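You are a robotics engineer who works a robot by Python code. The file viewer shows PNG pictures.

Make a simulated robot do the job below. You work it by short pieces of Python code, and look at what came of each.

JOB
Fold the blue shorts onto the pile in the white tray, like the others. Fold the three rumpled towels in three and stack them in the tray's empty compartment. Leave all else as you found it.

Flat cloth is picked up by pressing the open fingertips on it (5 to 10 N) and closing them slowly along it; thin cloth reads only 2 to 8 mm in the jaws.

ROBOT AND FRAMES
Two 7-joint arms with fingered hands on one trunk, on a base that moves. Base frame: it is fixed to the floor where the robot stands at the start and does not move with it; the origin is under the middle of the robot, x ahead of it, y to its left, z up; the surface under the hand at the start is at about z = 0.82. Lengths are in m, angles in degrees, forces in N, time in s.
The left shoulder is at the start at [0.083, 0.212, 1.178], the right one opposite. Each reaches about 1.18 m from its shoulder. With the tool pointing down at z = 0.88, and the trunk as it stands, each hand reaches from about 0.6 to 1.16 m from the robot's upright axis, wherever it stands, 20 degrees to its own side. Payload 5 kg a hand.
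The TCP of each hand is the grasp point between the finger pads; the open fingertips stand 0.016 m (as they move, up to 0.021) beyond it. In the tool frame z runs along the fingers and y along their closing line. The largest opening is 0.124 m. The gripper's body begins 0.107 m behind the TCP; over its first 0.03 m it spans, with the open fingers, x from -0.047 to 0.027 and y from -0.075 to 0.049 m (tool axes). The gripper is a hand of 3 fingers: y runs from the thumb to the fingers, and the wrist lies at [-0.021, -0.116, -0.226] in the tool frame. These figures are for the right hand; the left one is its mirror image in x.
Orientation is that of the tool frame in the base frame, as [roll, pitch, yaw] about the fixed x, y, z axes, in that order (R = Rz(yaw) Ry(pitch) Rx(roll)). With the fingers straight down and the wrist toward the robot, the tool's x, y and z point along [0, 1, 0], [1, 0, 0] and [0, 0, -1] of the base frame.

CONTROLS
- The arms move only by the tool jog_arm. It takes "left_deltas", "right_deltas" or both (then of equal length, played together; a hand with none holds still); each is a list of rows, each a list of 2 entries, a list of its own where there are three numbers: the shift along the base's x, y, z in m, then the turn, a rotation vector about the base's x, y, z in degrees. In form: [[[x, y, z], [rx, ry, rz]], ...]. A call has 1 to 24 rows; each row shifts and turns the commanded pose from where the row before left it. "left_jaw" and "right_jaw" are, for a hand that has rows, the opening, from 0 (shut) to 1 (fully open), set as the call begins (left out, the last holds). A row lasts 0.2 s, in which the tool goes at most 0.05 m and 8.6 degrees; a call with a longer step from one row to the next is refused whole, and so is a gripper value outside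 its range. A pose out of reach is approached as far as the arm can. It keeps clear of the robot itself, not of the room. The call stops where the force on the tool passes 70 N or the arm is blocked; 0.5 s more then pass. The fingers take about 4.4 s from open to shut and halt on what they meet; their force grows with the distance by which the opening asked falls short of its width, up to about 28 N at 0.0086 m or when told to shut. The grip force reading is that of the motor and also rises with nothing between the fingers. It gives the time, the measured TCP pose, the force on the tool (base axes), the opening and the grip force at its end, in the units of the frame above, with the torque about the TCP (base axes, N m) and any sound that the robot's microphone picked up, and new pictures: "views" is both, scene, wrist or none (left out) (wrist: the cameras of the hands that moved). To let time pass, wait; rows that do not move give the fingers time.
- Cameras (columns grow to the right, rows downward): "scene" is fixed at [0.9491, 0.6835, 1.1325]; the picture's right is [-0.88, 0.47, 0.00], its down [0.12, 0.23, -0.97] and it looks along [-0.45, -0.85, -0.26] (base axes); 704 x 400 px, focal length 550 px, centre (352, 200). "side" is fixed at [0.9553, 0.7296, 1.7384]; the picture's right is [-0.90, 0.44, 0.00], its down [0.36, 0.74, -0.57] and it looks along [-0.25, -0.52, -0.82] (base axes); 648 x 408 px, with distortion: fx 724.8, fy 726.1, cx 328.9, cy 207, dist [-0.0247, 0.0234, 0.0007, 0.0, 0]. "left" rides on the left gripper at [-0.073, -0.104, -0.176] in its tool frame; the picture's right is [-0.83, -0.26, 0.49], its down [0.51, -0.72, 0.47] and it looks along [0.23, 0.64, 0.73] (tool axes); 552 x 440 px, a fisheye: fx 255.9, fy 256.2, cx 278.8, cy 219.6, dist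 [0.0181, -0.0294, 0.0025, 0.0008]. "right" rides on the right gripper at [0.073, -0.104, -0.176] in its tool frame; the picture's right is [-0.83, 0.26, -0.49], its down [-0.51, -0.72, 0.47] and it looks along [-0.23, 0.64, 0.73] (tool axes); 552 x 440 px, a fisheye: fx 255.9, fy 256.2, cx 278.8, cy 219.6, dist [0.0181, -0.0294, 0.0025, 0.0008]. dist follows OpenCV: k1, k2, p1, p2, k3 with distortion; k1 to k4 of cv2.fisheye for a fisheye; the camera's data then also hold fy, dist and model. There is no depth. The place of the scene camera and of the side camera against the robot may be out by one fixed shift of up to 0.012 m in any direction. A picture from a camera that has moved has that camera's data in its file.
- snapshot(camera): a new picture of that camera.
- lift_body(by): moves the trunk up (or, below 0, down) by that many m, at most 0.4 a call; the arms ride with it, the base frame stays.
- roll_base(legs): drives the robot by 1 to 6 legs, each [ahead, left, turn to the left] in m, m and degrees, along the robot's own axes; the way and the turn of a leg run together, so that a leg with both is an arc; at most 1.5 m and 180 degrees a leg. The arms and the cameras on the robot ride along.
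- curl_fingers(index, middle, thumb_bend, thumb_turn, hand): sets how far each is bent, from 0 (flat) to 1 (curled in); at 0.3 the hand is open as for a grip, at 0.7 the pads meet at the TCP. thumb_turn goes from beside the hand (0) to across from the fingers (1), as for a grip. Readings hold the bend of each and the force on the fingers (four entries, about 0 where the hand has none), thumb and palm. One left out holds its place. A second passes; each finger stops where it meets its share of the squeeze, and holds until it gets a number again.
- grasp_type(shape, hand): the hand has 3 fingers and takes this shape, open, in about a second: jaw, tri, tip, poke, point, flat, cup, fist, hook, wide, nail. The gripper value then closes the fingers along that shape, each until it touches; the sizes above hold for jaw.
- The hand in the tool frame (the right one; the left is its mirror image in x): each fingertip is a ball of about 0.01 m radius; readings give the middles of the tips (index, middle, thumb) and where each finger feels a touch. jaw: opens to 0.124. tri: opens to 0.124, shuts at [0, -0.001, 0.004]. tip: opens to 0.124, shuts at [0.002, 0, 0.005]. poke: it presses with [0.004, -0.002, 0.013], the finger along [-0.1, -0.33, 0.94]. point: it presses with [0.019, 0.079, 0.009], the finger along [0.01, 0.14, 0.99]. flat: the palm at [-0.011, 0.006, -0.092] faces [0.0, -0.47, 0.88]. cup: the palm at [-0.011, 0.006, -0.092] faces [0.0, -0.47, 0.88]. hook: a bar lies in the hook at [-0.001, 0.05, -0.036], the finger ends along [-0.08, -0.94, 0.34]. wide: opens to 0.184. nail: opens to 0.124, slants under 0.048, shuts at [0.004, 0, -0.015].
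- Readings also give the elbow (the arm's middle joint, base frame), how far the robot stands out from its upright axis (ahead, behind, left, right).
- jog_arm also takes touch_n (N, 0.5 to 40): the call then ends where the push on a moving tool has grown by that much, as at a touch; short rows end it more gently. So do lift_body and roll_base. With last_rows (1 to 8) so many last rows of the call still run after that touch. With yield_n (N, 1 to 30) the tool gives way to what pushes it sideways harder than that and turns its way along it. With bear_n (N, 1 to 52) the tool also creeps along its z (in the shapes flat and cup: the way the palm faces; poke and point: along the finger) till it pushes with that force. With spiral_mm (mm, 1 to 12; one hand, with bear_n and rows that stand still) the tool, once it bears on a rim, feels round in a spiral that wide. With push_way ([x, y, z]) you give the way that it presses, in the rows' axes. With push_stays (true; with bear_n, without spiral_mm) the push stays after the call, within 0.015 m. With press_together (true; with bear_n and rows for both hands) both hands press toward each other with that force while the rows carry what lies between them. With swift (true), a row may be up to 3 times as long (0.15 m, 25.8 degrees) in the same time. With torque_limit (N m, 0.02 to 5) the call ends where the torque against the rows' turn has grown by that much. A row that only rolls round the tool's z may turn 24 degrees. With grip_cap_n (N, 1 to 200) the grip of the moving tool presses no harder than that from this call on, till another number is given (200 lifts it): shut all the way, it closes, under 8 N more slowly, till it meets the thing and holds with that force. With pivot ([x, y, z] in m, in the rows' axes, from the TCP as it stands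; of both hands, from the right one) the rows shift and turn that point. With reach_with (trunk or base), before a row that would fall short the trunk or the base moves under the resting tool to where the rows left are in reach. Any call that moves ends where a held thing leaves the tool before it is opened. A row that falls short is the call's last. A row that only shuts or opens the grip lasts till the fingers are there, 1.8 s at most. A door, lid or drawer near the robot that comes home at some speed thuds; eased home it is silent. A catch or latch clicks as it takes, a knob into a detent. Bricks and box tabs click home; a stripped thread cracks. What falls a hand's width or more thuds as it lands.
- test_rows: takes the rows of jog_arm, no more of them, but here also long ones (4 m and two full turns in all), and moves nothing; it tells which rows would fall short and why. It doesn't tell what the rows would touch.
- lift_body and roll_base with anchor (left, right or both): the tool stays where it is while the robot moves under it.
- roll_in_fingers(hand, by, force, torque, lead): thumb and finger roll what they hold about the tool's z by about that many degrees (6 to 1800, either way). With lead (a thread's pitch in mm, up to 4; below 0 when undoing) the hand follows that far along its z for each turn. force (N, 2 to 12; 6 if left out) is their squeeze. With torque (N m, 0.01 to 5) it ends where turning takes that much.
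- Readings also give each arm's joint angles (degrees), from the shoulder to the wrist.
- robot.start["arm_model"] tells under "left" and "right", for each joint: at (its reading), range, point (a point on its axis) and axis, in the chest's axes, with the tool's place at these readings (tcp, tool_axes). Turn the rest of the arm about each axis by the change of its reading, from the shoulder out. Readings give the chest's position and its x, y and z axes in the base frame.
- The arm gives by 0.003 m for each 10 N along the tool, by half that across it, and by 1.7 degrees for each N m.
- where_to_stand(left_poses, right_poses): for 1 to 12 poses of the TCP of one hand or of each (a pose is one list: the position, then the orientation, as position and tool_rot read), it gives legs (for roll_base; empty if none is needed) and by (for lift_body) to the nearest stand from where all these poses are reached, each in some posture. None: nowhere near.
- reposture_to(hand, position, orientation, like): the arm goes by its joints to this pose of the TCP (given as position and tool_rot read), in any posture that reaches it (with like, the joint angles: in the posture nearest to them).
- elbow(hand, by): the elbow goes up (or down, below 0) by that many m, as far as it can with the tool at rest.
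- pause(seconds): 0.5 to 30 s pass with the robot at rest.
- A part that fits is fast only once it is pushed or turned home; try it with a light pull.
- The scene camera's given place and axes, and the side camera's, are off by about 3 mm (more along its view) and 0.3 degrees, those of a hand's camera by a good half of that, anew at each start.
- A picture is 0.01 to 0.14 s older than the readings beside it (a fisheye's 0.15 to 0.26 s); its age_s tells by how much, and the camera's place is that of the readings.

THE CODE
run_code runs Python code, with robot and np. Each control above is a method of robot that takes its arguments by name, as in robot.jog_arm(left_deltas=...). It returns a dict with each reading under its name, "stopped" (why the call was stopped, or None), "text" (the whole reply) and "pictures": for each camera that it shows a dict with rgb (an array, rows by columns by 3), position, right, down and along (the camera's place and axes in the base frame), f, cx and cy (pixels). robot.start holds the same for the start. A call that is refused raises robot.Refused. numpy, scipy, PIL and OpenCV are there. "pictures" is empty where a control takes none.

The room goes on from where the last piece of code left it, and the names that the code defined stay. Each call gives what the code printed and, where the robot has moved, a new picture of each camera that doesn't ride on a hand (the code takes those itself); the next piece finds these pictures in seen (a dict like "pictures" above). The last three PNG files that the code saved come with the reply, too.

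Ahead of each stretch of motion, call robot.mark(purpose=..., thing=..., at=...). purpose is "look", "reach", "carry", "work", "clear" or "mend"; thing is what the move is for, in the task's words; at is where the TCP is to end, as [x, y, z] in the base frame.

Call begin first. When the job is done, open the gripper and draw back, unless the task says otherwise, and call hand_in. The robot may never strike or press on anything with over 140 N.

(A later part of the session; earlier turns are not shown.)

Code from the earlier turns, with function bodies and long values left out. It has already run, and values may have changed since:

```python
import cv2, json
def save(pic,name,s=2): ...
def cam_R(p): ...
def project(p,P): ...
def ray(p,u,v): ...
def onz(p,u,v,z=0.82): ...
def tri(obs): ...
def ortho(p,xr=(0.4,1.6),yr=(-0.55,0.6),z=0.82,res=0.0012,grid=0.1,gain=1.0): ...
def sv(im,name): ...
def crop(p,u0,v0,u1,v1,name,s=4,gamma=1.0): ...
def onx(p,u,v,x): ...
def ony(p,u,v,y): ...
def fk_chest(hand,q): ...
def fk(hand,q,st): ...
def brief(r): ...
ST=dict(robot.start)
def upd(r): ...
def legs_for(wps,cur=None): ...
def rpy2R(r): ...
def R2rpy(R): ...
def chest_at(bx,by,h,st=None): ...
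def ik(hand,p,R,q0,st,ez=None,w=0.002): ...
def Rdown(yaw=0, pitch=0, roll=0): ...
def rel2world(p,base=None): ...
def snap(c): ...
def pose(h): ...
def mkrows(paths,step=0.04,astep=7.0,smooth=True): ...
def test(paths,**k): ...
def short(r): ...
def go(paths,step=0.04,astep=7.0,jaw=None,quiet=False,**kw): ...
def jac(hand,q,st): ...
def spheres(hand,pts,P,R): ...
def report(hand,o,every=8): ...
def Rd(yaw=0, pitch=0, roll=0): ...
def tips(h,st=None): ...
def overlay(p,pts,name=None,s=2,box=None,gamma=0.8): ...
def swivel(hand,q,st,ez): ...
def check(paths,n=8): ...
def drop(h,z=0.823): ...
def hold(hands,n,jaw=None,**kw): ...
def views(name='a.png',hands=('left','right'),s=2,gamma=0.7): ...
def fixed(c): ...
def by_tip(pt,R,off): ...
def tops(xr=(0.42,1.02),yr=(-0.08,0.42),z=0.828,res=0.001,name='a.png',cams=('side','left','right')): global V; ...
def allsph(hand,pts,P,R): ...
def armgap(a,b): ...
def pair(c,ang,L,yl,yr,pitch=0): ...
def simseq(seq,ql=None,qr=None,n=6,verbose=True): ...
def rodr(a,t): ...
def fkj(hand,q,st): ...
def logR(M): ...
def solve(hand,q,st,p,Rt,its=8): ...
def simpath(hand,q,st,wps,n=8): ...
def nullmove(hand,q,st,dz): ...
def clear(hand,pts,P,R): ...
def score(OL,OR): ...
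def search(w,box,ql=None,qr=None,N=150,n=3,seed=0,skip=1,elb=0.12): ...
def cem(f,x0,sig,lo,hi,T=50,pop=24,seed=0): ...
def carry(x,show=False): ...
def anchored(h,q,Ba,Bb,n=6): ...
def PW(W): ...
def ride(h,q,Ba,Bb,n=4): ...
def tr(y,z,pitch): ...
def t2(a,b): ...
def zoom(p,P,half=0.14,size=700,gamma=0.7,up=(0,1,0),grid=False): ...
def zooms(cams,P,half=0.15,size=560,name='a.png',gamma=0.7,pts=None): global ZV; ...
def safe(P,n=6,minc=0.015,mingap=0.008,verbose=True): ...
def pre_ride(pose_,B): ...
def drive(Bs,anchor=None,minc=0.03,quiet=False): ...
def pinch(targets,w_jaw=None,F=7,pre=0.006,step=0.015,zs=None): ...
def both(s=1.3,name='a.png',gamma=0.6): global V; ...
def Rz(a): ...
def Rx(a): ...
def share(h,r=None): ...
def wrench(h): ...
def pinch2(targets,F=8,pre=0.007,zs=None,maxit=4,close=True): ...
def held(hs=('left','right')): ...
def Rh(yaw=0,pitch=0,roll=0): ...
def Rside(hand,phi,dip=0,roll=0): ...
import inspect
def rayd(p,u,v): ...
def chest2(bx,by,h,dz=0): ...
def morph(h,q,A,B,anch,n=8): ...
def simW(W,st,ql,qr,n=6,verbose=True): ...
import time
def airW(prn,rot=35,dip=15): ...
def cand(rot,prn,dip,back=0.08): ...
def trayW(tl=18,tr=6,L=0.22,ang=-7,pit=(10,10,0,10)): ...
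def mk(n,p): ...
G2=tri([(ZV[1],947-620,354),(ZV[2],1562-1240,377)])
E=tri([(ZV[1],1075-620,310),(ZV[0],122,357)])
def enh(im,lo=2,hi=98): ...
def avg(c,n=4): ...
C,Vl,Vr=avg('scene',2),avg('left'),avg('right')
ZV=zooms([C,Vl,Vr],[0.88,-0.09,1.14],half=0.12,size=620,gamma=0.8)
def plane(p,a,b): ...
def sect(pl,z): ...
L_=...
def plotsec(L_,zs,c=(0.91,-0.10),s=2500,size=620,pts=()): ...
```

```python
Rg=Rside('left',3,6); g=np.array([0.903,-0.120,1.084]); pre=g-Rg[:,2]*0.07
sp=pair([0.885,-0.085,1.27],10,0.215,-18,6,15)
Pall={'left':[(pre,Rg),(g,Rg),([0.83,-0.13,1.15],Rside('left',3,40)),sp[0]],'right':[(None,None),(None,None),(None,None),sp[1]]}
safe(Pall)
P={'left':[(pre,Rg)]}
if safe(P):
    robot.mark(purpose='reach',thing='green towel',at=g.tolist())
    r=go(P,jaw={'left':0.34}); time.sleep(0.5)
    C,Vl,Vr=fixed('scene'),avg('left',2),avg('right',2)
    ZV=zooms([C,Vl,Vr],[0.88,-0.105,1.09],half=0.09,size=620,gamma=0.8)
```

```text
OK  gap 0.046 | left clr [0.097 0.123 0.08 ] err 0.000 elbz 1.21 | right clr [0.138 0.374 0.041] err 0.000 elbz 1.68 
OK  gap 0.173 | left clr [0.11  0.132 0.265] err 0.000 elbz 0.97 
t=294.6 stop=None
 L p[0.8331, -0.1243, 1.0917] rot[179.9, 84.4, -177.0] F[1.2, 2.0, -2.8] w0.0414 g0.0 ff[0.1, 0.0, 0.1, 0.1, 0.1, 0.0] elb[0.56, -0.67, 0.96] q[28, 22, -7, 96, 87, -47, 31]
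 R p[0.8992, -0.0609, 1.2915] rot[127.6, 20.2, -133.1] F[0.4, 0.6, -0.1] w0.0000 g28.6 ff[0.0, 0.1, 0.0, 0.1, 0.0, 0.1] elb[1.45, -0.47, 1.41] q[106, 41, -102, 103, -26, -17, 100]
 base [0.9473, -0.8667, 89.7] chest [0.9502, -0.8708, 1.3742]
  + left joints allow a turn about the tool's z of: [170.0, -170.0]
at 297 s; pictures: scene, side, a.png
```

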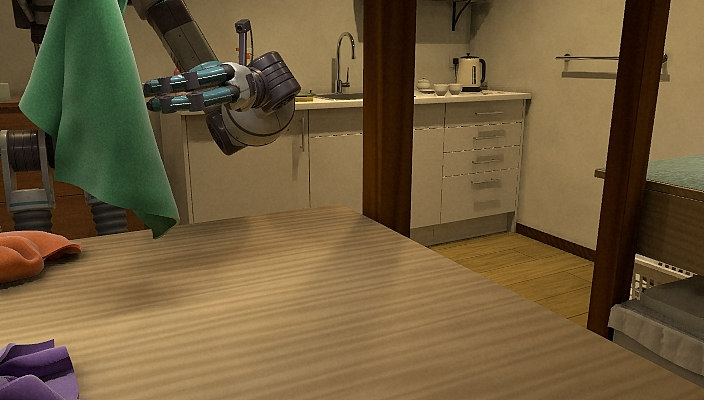

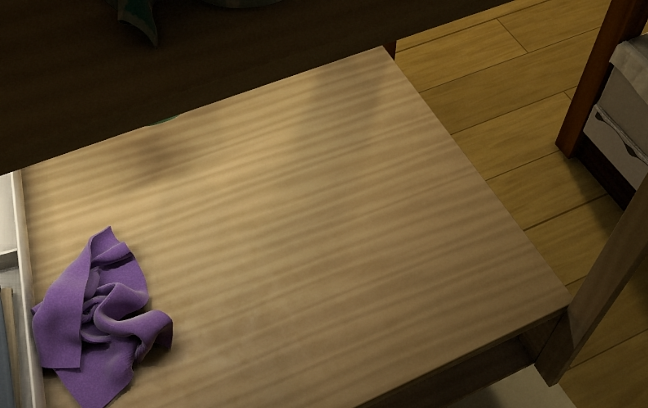

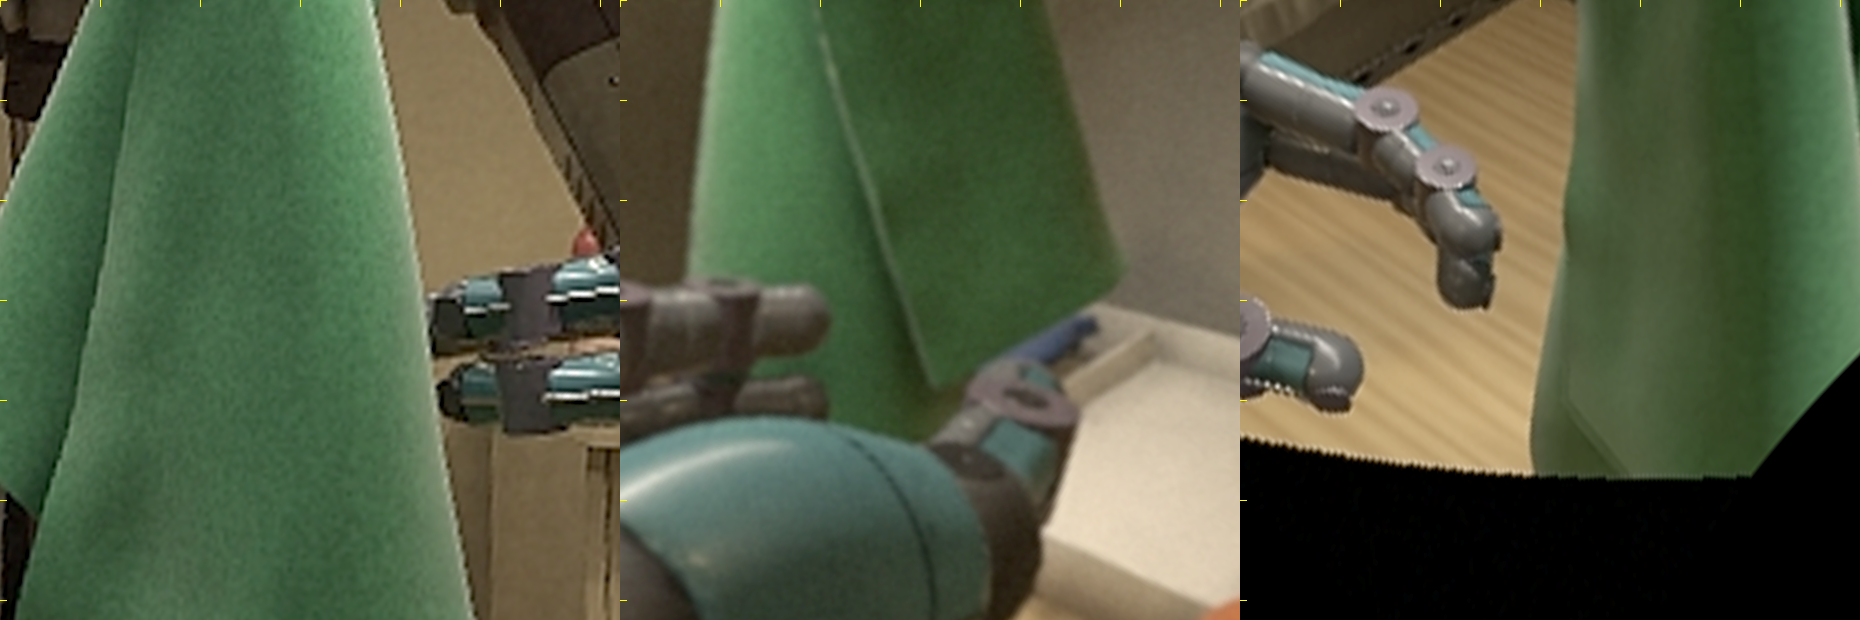

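```python
G2=tri([(ZV[1],934-620,387),(ZV[2],1570-1240,402)]); print(G2)
T=tips('left'); print(T); print(project(ZV[2],T)+[1240,0],project(ZV[1],T)+[620,0],project(ZV[0],T))
L2={'left edge':plane(ZV[1],(850-620,140),(934-620,387)),'right edge':plane(ZV[2],(1566-1240,230),(1570-1240,402)),'left0 edge':L_['left edge'],
    'left sil':plane(ZV[1],(715-620,50),(690-620,270)),'scene sil':plane(ZV[0],(400,150),(460,520)),'right sil':plane(ZV[2],(1562-1240,270),(1532-1240,420))}
plotsec(L2,[1.068,1.093],pts=[G2[0]]+list(T),c=(0.88,-0.10))
```

```text
(array([ 0.889 , -0.1042,  1.0589]), array([0.0038, 0.0038]))
[[ 0.8374 -0.093   1.0999]
 [ 0.8346 -0.0938  1.0748]
 [ 0.8374 -0.1566  1.0911]]
[[1464.9913  204.5324]
 [1461.9801  260.9928]
 [1315.7823  345.073 ]] [[ 801.6877  313.9494]
 [ 801.6407  406.9844]
 [1023.4654  403.4611]] [[461.2799 277.2379]
 [470.3713 363.9743]
 [432.268  296.9345]]
at 297 s; pictures: a.png
```

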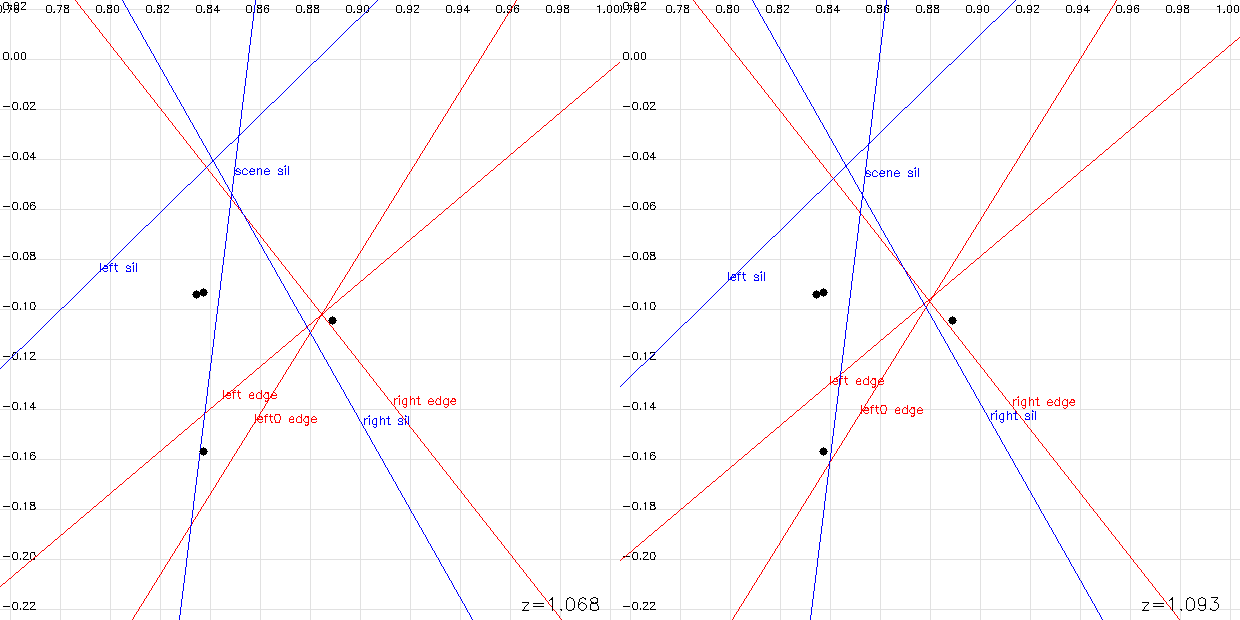

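```python
g=np.array([0.905,-0.116,1.087])
r=go({'left':[([0.858,-0.113,1.090],Rg),([0.882,-0.113,1.088],Rg),(g,Rg)]},step=0.02,quiet=True)
Vl,Vr=snap('left'),snap('right'); C=fixed('scene')
ZV=zooms([C,Vl,Vr],[0.89,-0.105,1.09],half=0.09,size=620,gamma=0.8)
```

```text
at 300 s; pictures: scene, side, a.png
```

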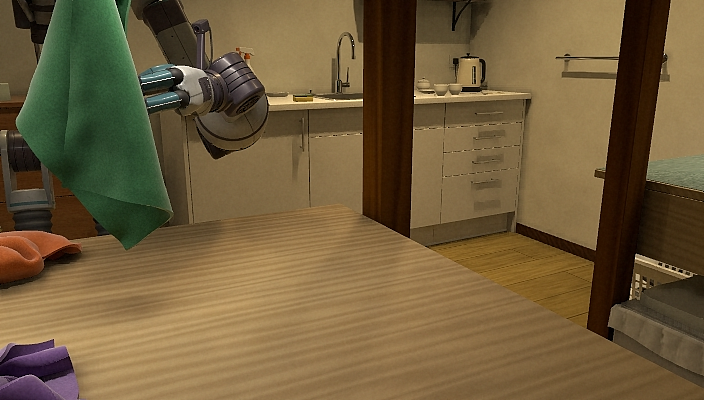

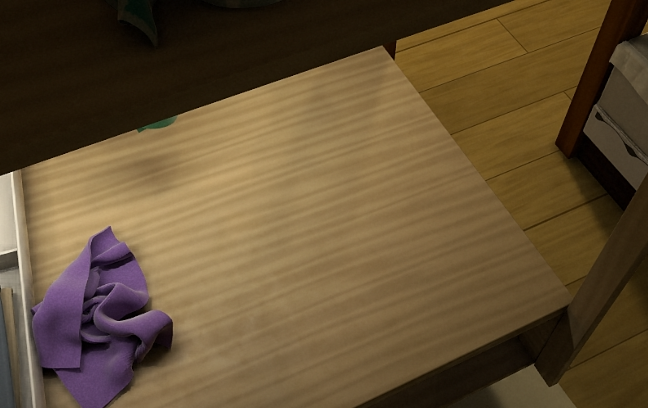

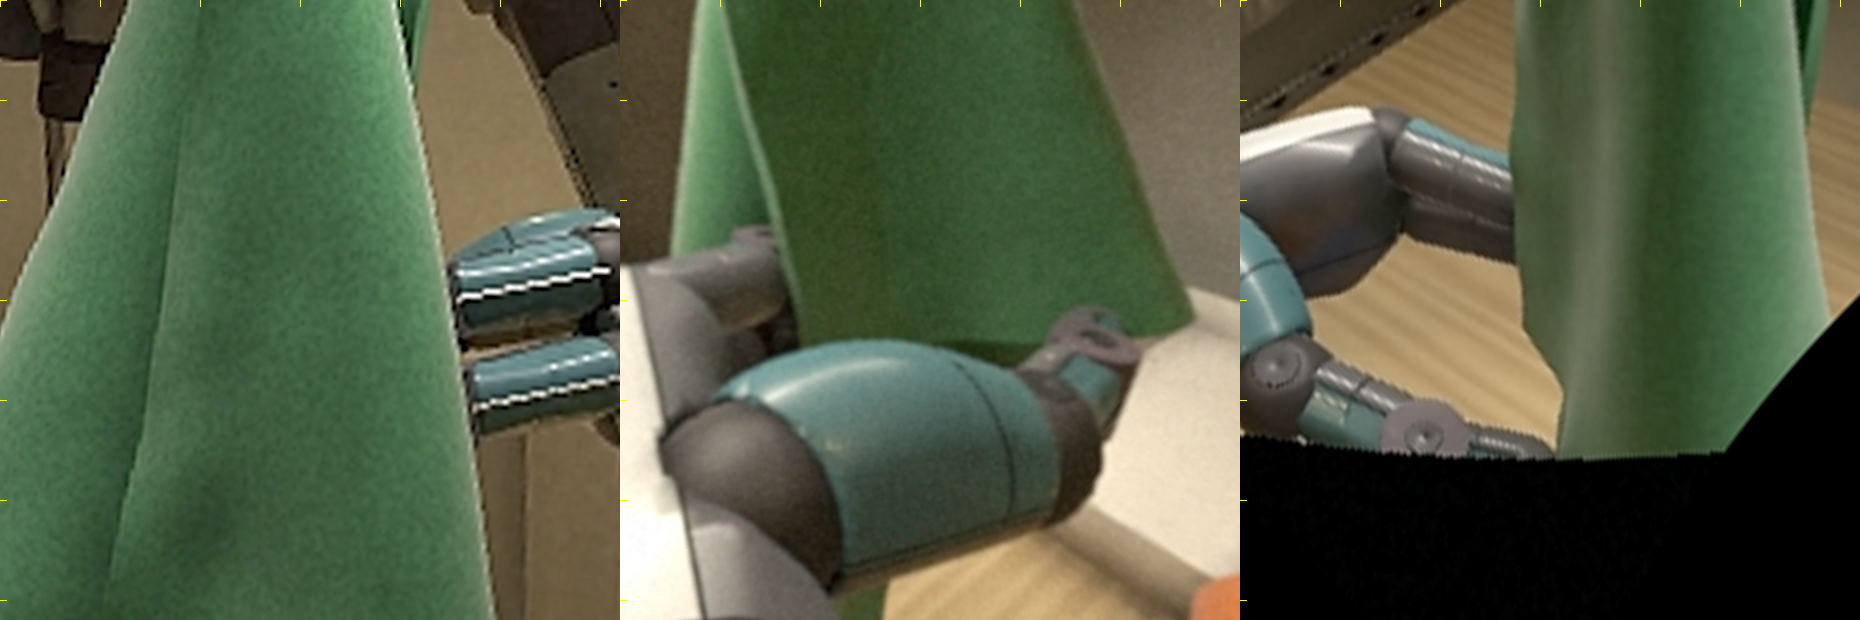

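```python
Vl,Vr=snap('left'),snap('right'); C=fixed('scene')
T=tips('left'); pl,Rl=pose('left')
ZV=zooms([C,Vl,Vr],[0.89,-0.105,1.08],half=0.07,size=620,gamma=0.8,pts=list(T)+[pl])
print(T,pl)
```

```text
[[ 0.9104 -0.0838  1.0942]
 [ 0.9073 -0.0847  1.0692]
 [ 0.9099 -0.1474  1.0859]] [ 0.9058 -0.1151  1.0863]
at 302 s; pictures: a.png
```

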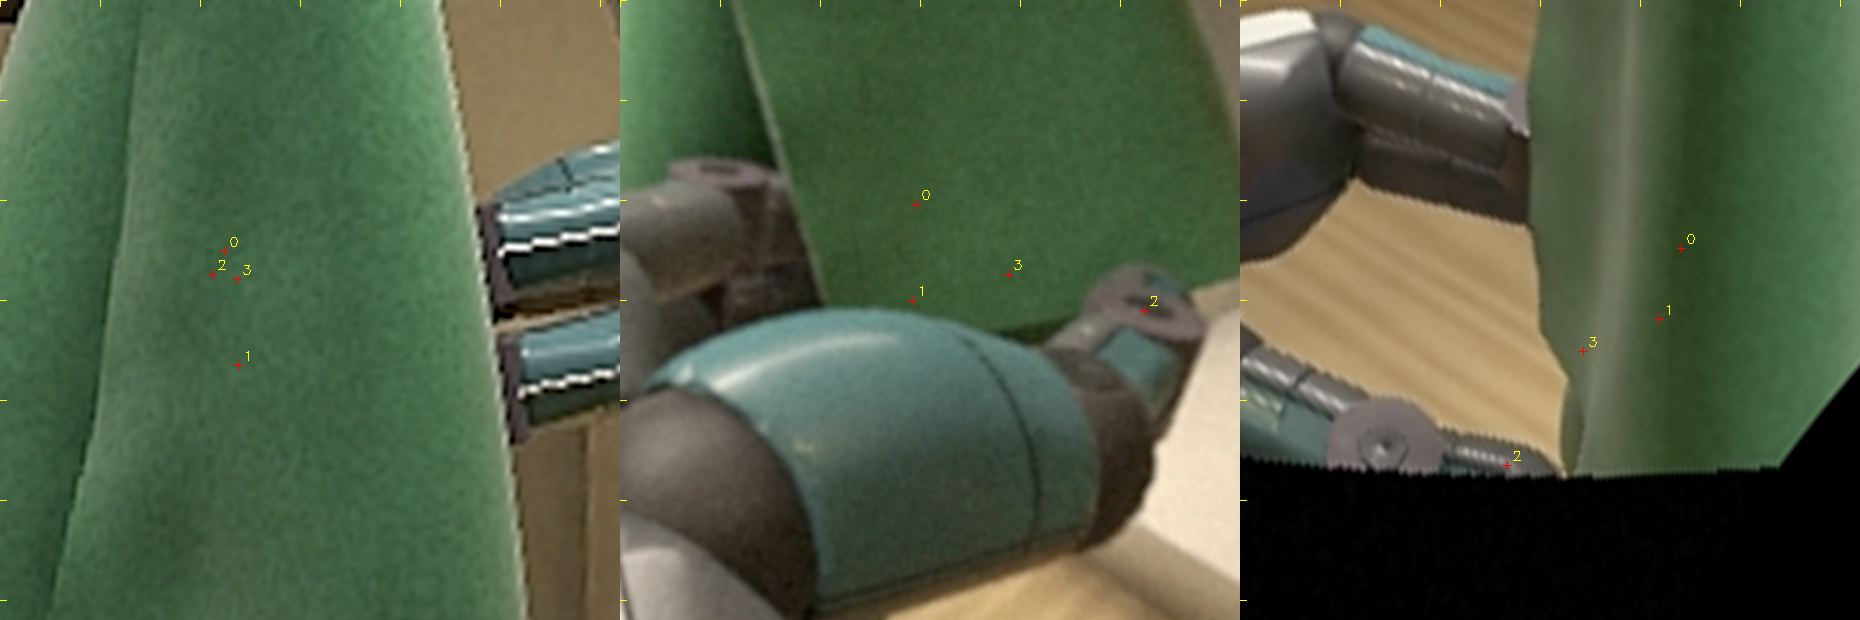

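```python
r=hold(['left'],2,jaw=0); held()
Vl,Vr=snap('left'),snap('right'); C=fixed('scene'); T=tips('left')
ZV=zooms([C,Vl,Vr],[0.89,-0.105,1.08],half=0.07,size=620,gamma=0.8,pts=list(T))
q=np.array(ST['right_joint angles'],float); prn,Rn=pose('right')
sp=pair([0.885,-0.10,1.27],5,0.21,-18,6,15)
for dz in (-0.25,-0.33):
    qq=nullmove('right',q,ST,dz)
    W=[((np.array([0.82,-0.13,1.16]),Rside('left',0,45)),((prn+sp[1][0])/2,Rx(35)@Rdown(25))),sp]+trayW()
    simW(W,ST,ST['left_joint angles'],qq,n=4)
```

```text
grip {'left': (28.6, [0.0022, 0.0028, -0.0146]), 'right': (27.5, [0.0049, 0.0035, -0.0133])}
left maxerr 0.000 min clear post/table/shelf [0.086 0.07  0.085]
    [ 0.82 -0.13  1.16] [ 46.  36. -21. 106.  62. -69.  49.] elb [ 0.47 -0.58  1.08] [0.09 0.16 0.15]
    [ 0.78 -0.11  1.27] [ 70.  39. -39. 110.  41. -87.  31.] elb [ 0.45 -0.5   1.21] [0.09 0.27 0.08]
    [ 1.17 -0.16  1.22] [ 77.   6. -57.  97.  31. -91.  41.] elb [ 0.72 -0.4   1.21] [0.13 0.3  0.09]
    [ 1.17 -0.03  1.1 ] [ 74.   3. -59.  74.  29. -70.  33.] elb [ 0.75 -0.41  1.18] [0.25 0.28 0.09]
    [ 1.17 -0.14  0.98] [ 64.   6. -62.  84.  28. -76.  38.] elb [ 0.72 -0.45  1.11] [0.27 0.2  0.12]
    [ 1.17 -0.02  0.86] [ 63.  -0. -65.  57.  20. -49.  34.] elb [ 0.77 -0.45  1.1 ] [0.27 0.07 0.23]
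right maxerr 0.000 min clear post/table/shelf [0.042 0.069 0.067]
    [ 0.94 -0.08  1.28] [ 65.  21. -41. 110.  17. -76.  22.] elb [ 1.31 -0.46  1.14] [0.2  0.24 0.09]
    [ 0.99 -0.09  1.27] [ 67.  19. -35. 106.  26. -95.  31.] elb [ 1.3  -0.44  1.15] [0.22 0.24 0.07]
    [ 1.38 -0.18  1.22] [ 43.  51.  -6. 113.  46. -89.  21.] elb [ 1.53 -0.65  1.14] [0.09 0.26 0.09]
    [ 1.38 -0.05  1.1 ] [ 47.  42. -15.  92.  37. -74.  14.] elb [ 1.47 -0.6   1.11] [0.04 0.26 0.12]
    [ 1.38 -0.16  0.98] [ 31.  46. -12. 101.  40. -75.  18.] elb [ 1.5  -0.69  1.07] [0.05 0.2  0.15]
    [ 1.38 -0.04  0.86] [ 36.  35. -17.  78.  31. -51.  10.] elb [ 1.43 -0.64  1.03] [0.06 0.07 0.25]
armgap [0.112 0.041 0.043 0.051 0.051 0.051]
left maxerr 0.000 min clear post/table/shelf [0.086 0.07  0.085]
    [ 0.82 -0.13  1.16] [ 46.  36. -21. 106.  62. -69.  49.] elb [ 0.47 -0.58  1.08] [0.09 0.16 0.15]
    [ 0.78 -0.11  1.27] [ 70.  39. -39. 110.  41. -87.  31.] elb [ 0.45 -0.5   1.21] [0.09 0.27 0.08]
    [ 1.17 -0.16  1.22] [ 77.   6. -57.  97.  31. -91.  41.] elb [ 0.72 -0.4   1.21] [0.13 0.3  0.09]
    [ 1.17 -0.03  1.1 ] [ 74.   3. -59.  74.  29. -70.  33.] elb [ 0.75 -0.41  1.18] [0.25 0.28 0.09]
    [ 1.17 -0.14  0.98] [ 64.   6. -62.  84.  28. -76.  38.] elb [ 0.72 -0.45  1.11] [0.27 0.2  0.12]
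    [ 1.17 -0.02  0.86] [ 63.  -0. -65.  57.  20. -49.  34.] elb [ 0.77 -0.45  1.1 ] [0.27 0.07 0.23]
right maxerr 0.000 min clear post/table/shelf [0.069 0.069 0.067]
    [ 0.94 -0.08  1.28] [ 57.  11. -28. 110.  12. -79.   8.] elb [ 1.23 -0.48  1.08] [0.26 0.2  0.09]
    [ 0.99 -0.09  1.27] [  61.    7.  -22.  106.   14. -100.   17.] elb [ 1.21 -0.46  1.1 ] [0.3  0.21 0.07]
    [ 1.38 -0.18  1.22] [  44.   32.    8.  113.   32. -102.    5.] elb [ 1.42 -0.59  1.06] [0.09 0.21 0.09]
    [ 1.38 -0.05  1.1 ] [ 45.  27.   1.  92.  26. -82.   0.] elb [ 1.38 -0.57  1.05] [0.07 0.23 0.12]
    [ 1.38 -0.16  0.98] [ 30.  28.   5. 101.  28. -86.   2.] elb [ 1.39 -0.67  0.99] [0.07 0.19 0.15]
    [ 1.38 -0.04  0.86] [ 34.  22.   1.  78.  23. -58.  -6.] elb [ 1.34 -0.63  0.99] [0.08 0.07 0.25]
armgap [0.112 0.041 0.043 0.051 0.051 0.051]
at 306 s; pictures: scene, side, a.png
```

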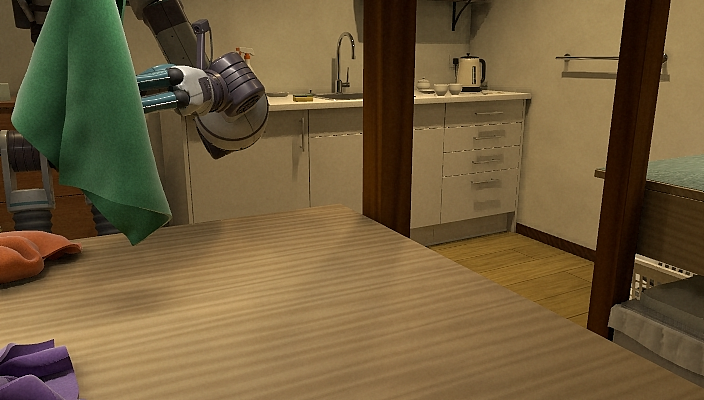

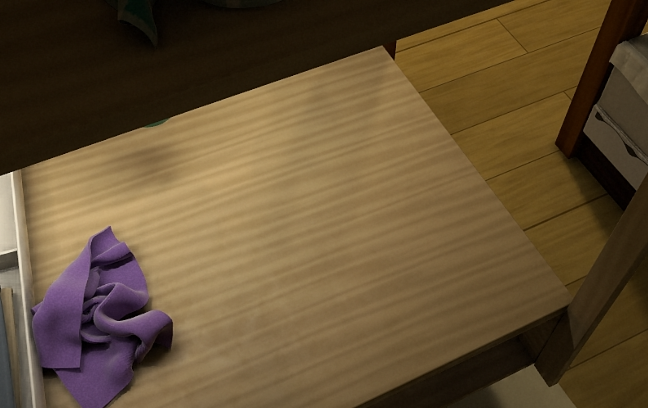

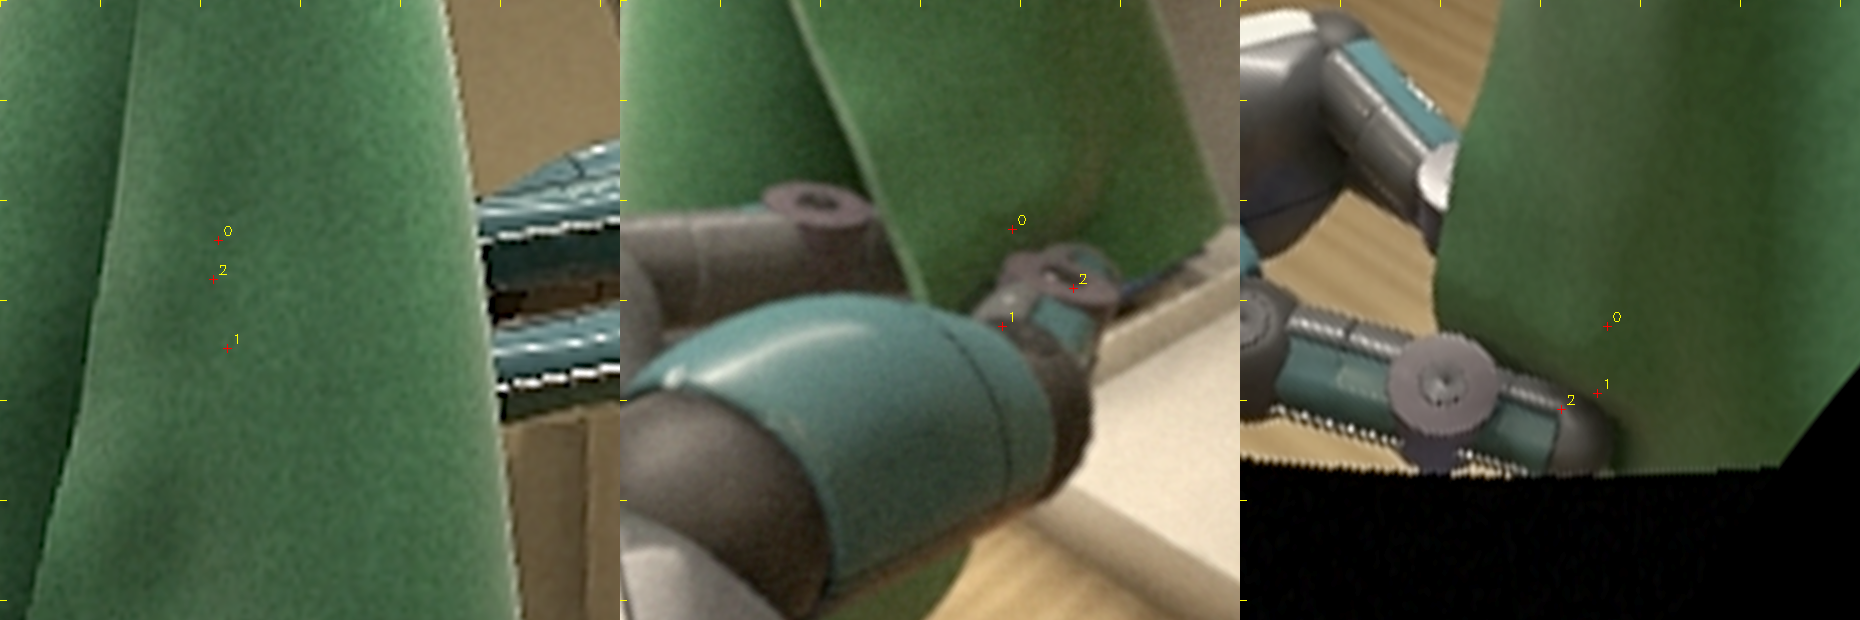

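```python
robot.mark(purpose='carry',thing='green towel',at=sp[0][0].round(3).tolist())
r=upd(robot.elbow(hand='right',by=-0.30)); short(r)
sp=pair([0.885,-0.10,1.27],0,0.205,-18,6,12)
P=PW([((np.array([0.815,-0.125,1.15]),Rside('left',0,42)),((prn+sp[1][0])/2,Rx(35)@Rdown(25))),sp])
if safe(P):
    r=go(P); held()
    time.sleep(1.0)
    C=fixed('scene'); Vl=snap('left'); Vr=snap('right')
    ZV=zooms([C,Vl,Vr],[0.885,-0.10,1.12],half=0.22,size=620)
```

```text
t=308.5 stop=None
 L p[0.9055, -0.1155, 1.086] rot[-177.5, 83.7, -174.8] F[1.0, 2.0, -2.9] w0.0000 g28.4 ff[0.0, 0.1, 0.0, 0.1, 0.1, 0.0] elb[0.59, -0.66, 0.96] q[30, 18, -12, 96, 80, -44, 35]
 R p[0.9001, -0.0602, 1.29] rot[127.7, 20.1, -133.3] F[0.6, 0.2, -0.5] w0.0000 g27.8 ff[0.0, 0.1, 0.0, 0.0, 0.0, 0.0] elb[1.35, -0.5, 1.11] q[59, 26, -37, 103, 51, -35, -16]
 base [0.9473, -0.8667, 89.7] chest [0.9504, -0.87, 1.3742]
OK  gap 0.036 | left clr [0.08  0.147 0.066] err 0.000 elbz 1.21 | right clr [0.23  0.216 0.07 ] err 0.000 elbz 1.13 
t=312.3 stop=None
 L p[0.7823, -0.1, 1.2709] rot[168.5, -3.6, 162.3] F[0.1, 0.9, -0.2] w0.0000 g28.0 ff[0.0, 0.1, 0.0, 0.1, 0.0, 0.1] elb[0.46, -0.49, 1.21] q[71, 38, -38, 106, 47, -86, 25]
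 R p[0.9868, -0.0998, 1.2709] rot[167.7, 1.6, -174.1] F[0.1, 0.2, 0.3] w0.0000 g27.8 ff[0.0, 0.1, 0.0, 0.0, 0.0, 0.1] elb[1.25, -0.44, 1.14] q[66, 13, -30, 105, 18, -103, 29]
 base [0.9473, -0.8667, 89.7] chest [0.9503, -0.8694, 1.3741]
  + left joints allow a turn about the tool's z of: [190.0, -140.0]
  + right joints allow a turn about the tool's z of: [30.0, -210.0]
grip {'left': (28.0, [0.0022, 0.0028, -0.0138]), 'right': (27.8, [0.0044, 0.0035, -0.0141])}
at 315 s; pictures: scene, side, a.png
```

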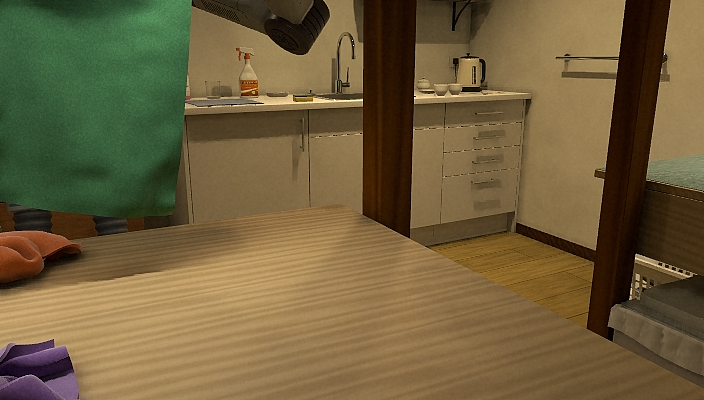

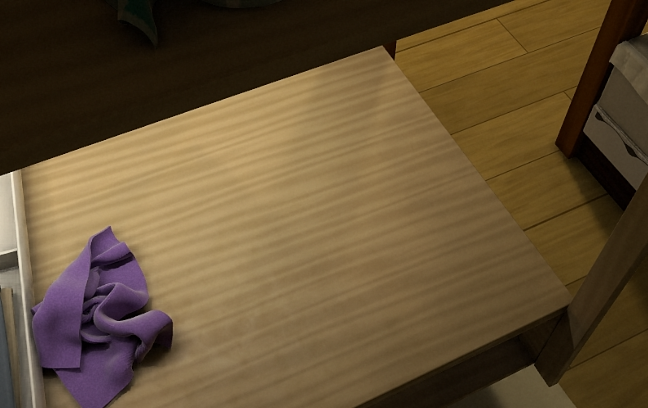

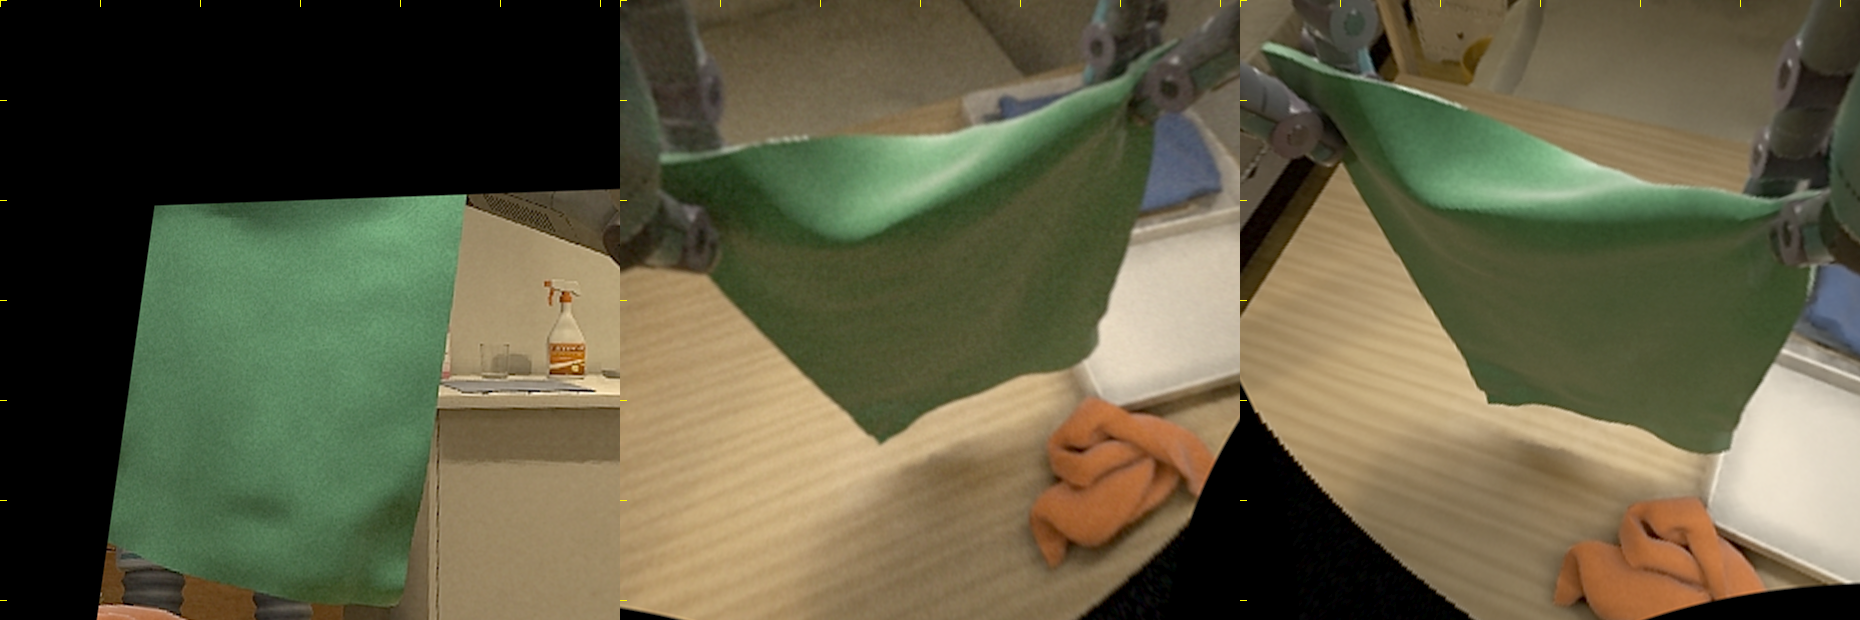

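```python
C,Vl,Vr=fixed('scene'),avg('left',2),avg('right',2)
ZV=zooms([C,Vl,Vr],[0.92,-0.10,0.95],half=0.2,size=620,name='a.png')
ZB=zooms([Vl,Vr],[0.885,-0.10,1.26],half=0.16,size=800,name='b.png')
ZT=zooms([Vl,Vr],[1.27,-0.08,0.85],half=0.25,size=800,name='c.png')
```

```text
at 316 s; pictures: a.png, b.png, c.png
```

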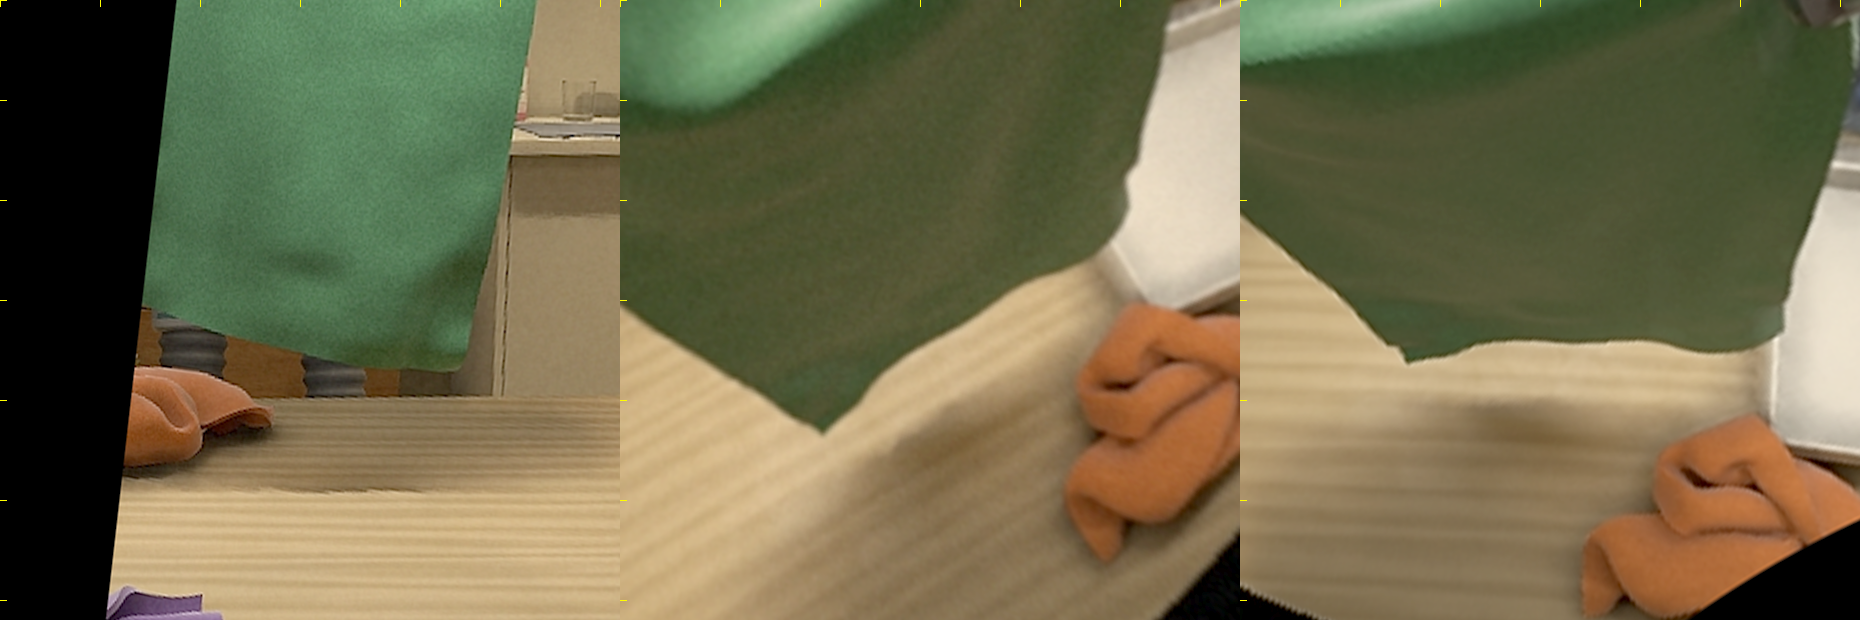

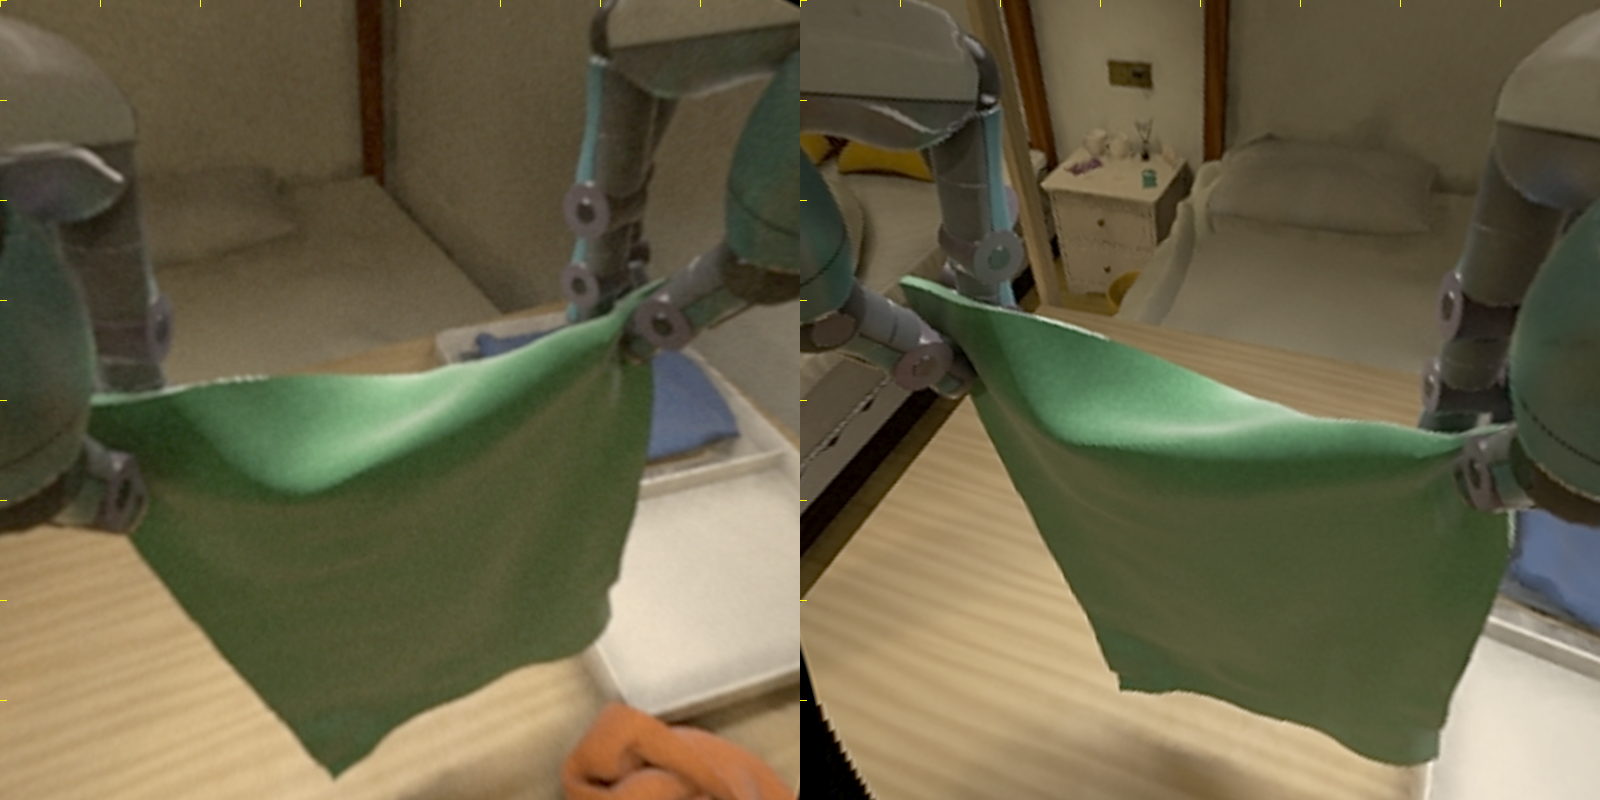

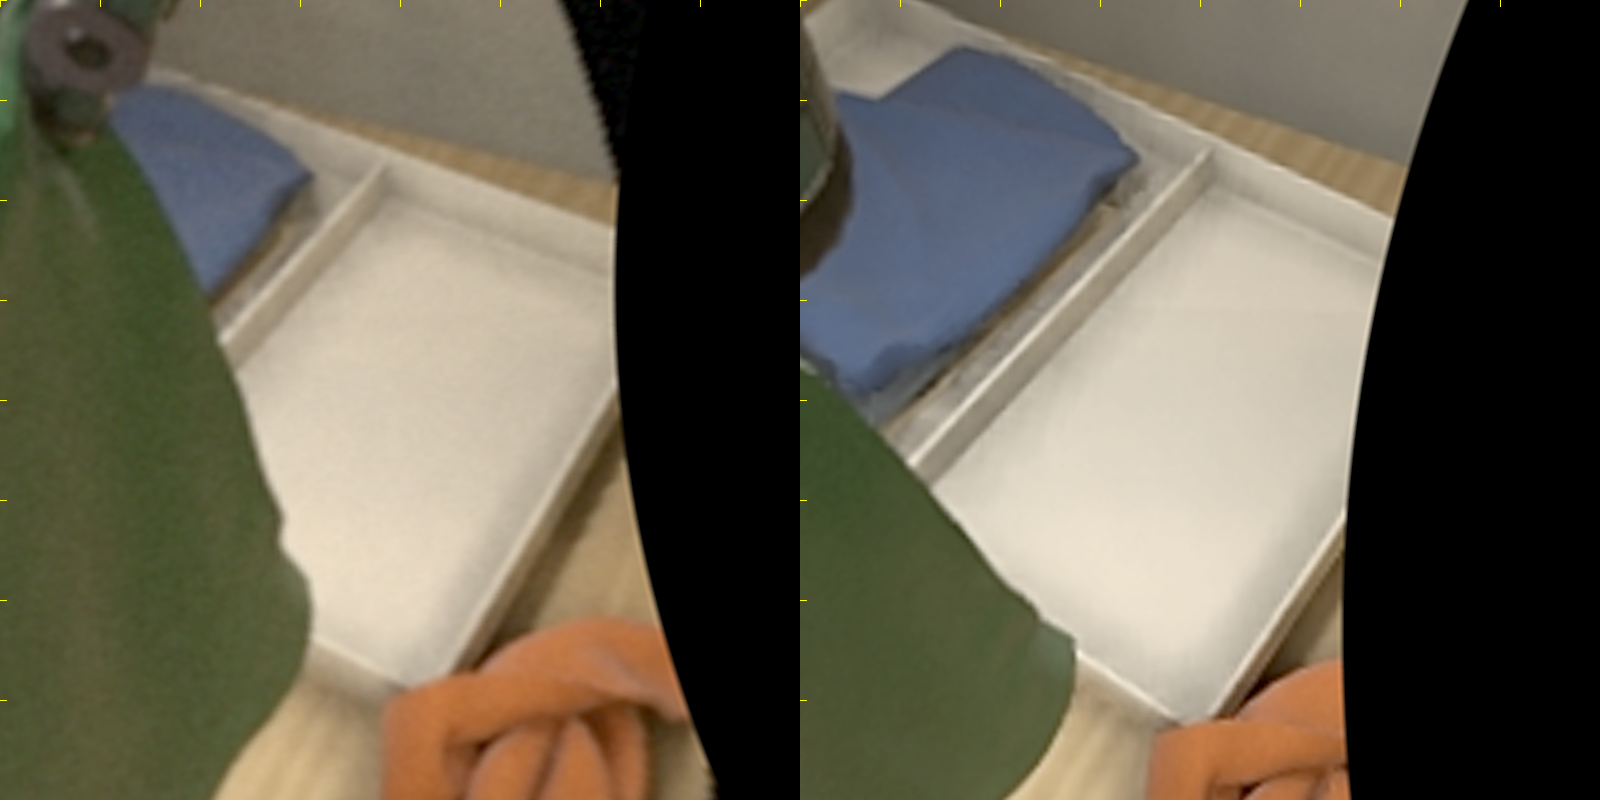

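```python
print('G4',tri([(ZV[1],823-620,435),(ZV[2],1408-1240,363)]),tri([(ZV[0],462,371),(ZV[1],823-620,435),(ZV[2],1408-1240,363)]))
print('G3',tri([(ZV[1],1130-620,205),(ZV[2],1784-1240,330)]))
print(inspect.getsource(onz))
def ony(p,u,v,y):
    d=ray(p,u,v); o=np.array(p['position']); return (o+d*(y-o[1])/d[1]).round(3)
for uv in [(462,371),(400,369),(300,350),(200,322),(145,307),(535,5),(500,185)]: print(uv,ony(ZV[0],*uv,-0.105))
print('divider/right wall',tri([(ZT[0],385,165),(ZT[1],1210-800,150)]),tri([(ZT[0],385,200),(ZT[1],1210-800,190)]))
for nm,(k,uv) in {'near rim':(1,(1345-800,518)),'near rim2':(1,(1215-800,715)),'left rim':(1,(1080-800,655)),'left rim2':(1,(1180-800,718)),'div':(1,(912-800,463)),'right rim':(1,(1390-800,220)),'right rim2':(1,(1210-800,143))}.items(): print(nm,onz(ZT[k],*uv,0.868))
```

```text
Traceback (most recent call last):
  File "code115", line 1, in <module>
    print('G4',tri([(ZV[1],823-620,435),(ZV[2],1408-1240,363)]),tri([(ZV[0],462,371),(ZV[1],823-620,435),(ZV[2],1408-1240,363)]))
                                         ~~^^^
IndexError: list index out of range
at 316 s; pictures: none, as the robot has not moved
```

```python
ZA=[zoom(c,[0.92,-0.10,0.95],0.2,620) for c in (C,Vl,Vr)]
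print('G4',tri([(ZA[1],823-620,435),(ZA[2],1408-1240,363)]),tri([(ZA[0],462,371),(ZA[1],823-620,435),(ZA[2],1408-1240,363)]))
print('G3',tri([(ZA[1],1130-620,205),(ZA[2],1784-1240,330)]))
def ony(p,u,v,y):
    d=ray(p,u,v); o=np.array(p['position']); return (o+d*(y-o[1])/d[1]).round(3)
for uv in [(462,371),(400,369),(300,350),(200,322),(145,307),(535,5),(500,185)]: print(uv,ony(ZA[0],*uv,-0.105))
print('divider/right wall',tri([(ZT[0],385,165),(ZT[1],1210-800,150)]),tri([(ZT[0],385,200),(ZT[1],1210-800,190)]))
for nm,(k,uv) in {'near rim':(1,(1345-800,518)),'near rim2':(1,(1215-800,715)),'left rim':(1,(1080-800,655)),'left rim2':(1,(1180-800,718)),'div':(1,(912-800,463)),'div2':(1,(1210-800,150)),'right rim':(1,(1390-800,220)),'right rim2':(1,(1210-800,143))}.items(): print(nm,onz(ZT[k],*uv,0.866))
```

```text
G4 (array([ 0.8215, -0.1236,  0.9089]), array([0.0014, 0.0014])) (array([ 0.8194, -0.1216,  0.9019]), array([0.0026, 0.0023, 0.0018]))
G3 (array([ 1.0602, -0.1206,  0.9791]), array([0.0015, 0.0015]))
(462, 371) [ 0.819 -0.105  0.907]
(400, 369) [ 0.861 -0.105  0.909]
(300, 350) [ 0.926 -0.105  0.922]
(200, 322) [ 0.991 -0.105  0.941]
(145, 307) [ 1.026 -0.105  0.952]
(535, 5) [ 0.78  -0.105  1.141]
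(500, 185) [ 0.798 -0.105  1.03 ]
divider/right wall (array([ 1.4358, -0.0059,  0.8893]), array([0.0016, 0.0016])) (array([ 1.4043, -0.0197,  0.8862]), array([0.0029, 0.0029]))
near rim [ 1.2236 -0.1937  0.866 ]
near rim2 [ 1.0897 -0.1756  0.866 ]
left rim [ 1.0876 -0.0981  0.866 ]
left rim2 [ 1.0806 -0.1603  0.866 ]
div [1.1471 0.0477 0.866 ]
div2 [1.4579 0.0028 0.866 ]
right rim [ 1.45   -0.1371  0.866 ]
right rim2 [1.4644 0.0059 0.866 ]
at 316 s; pictures: none, as the robot has not moved
```

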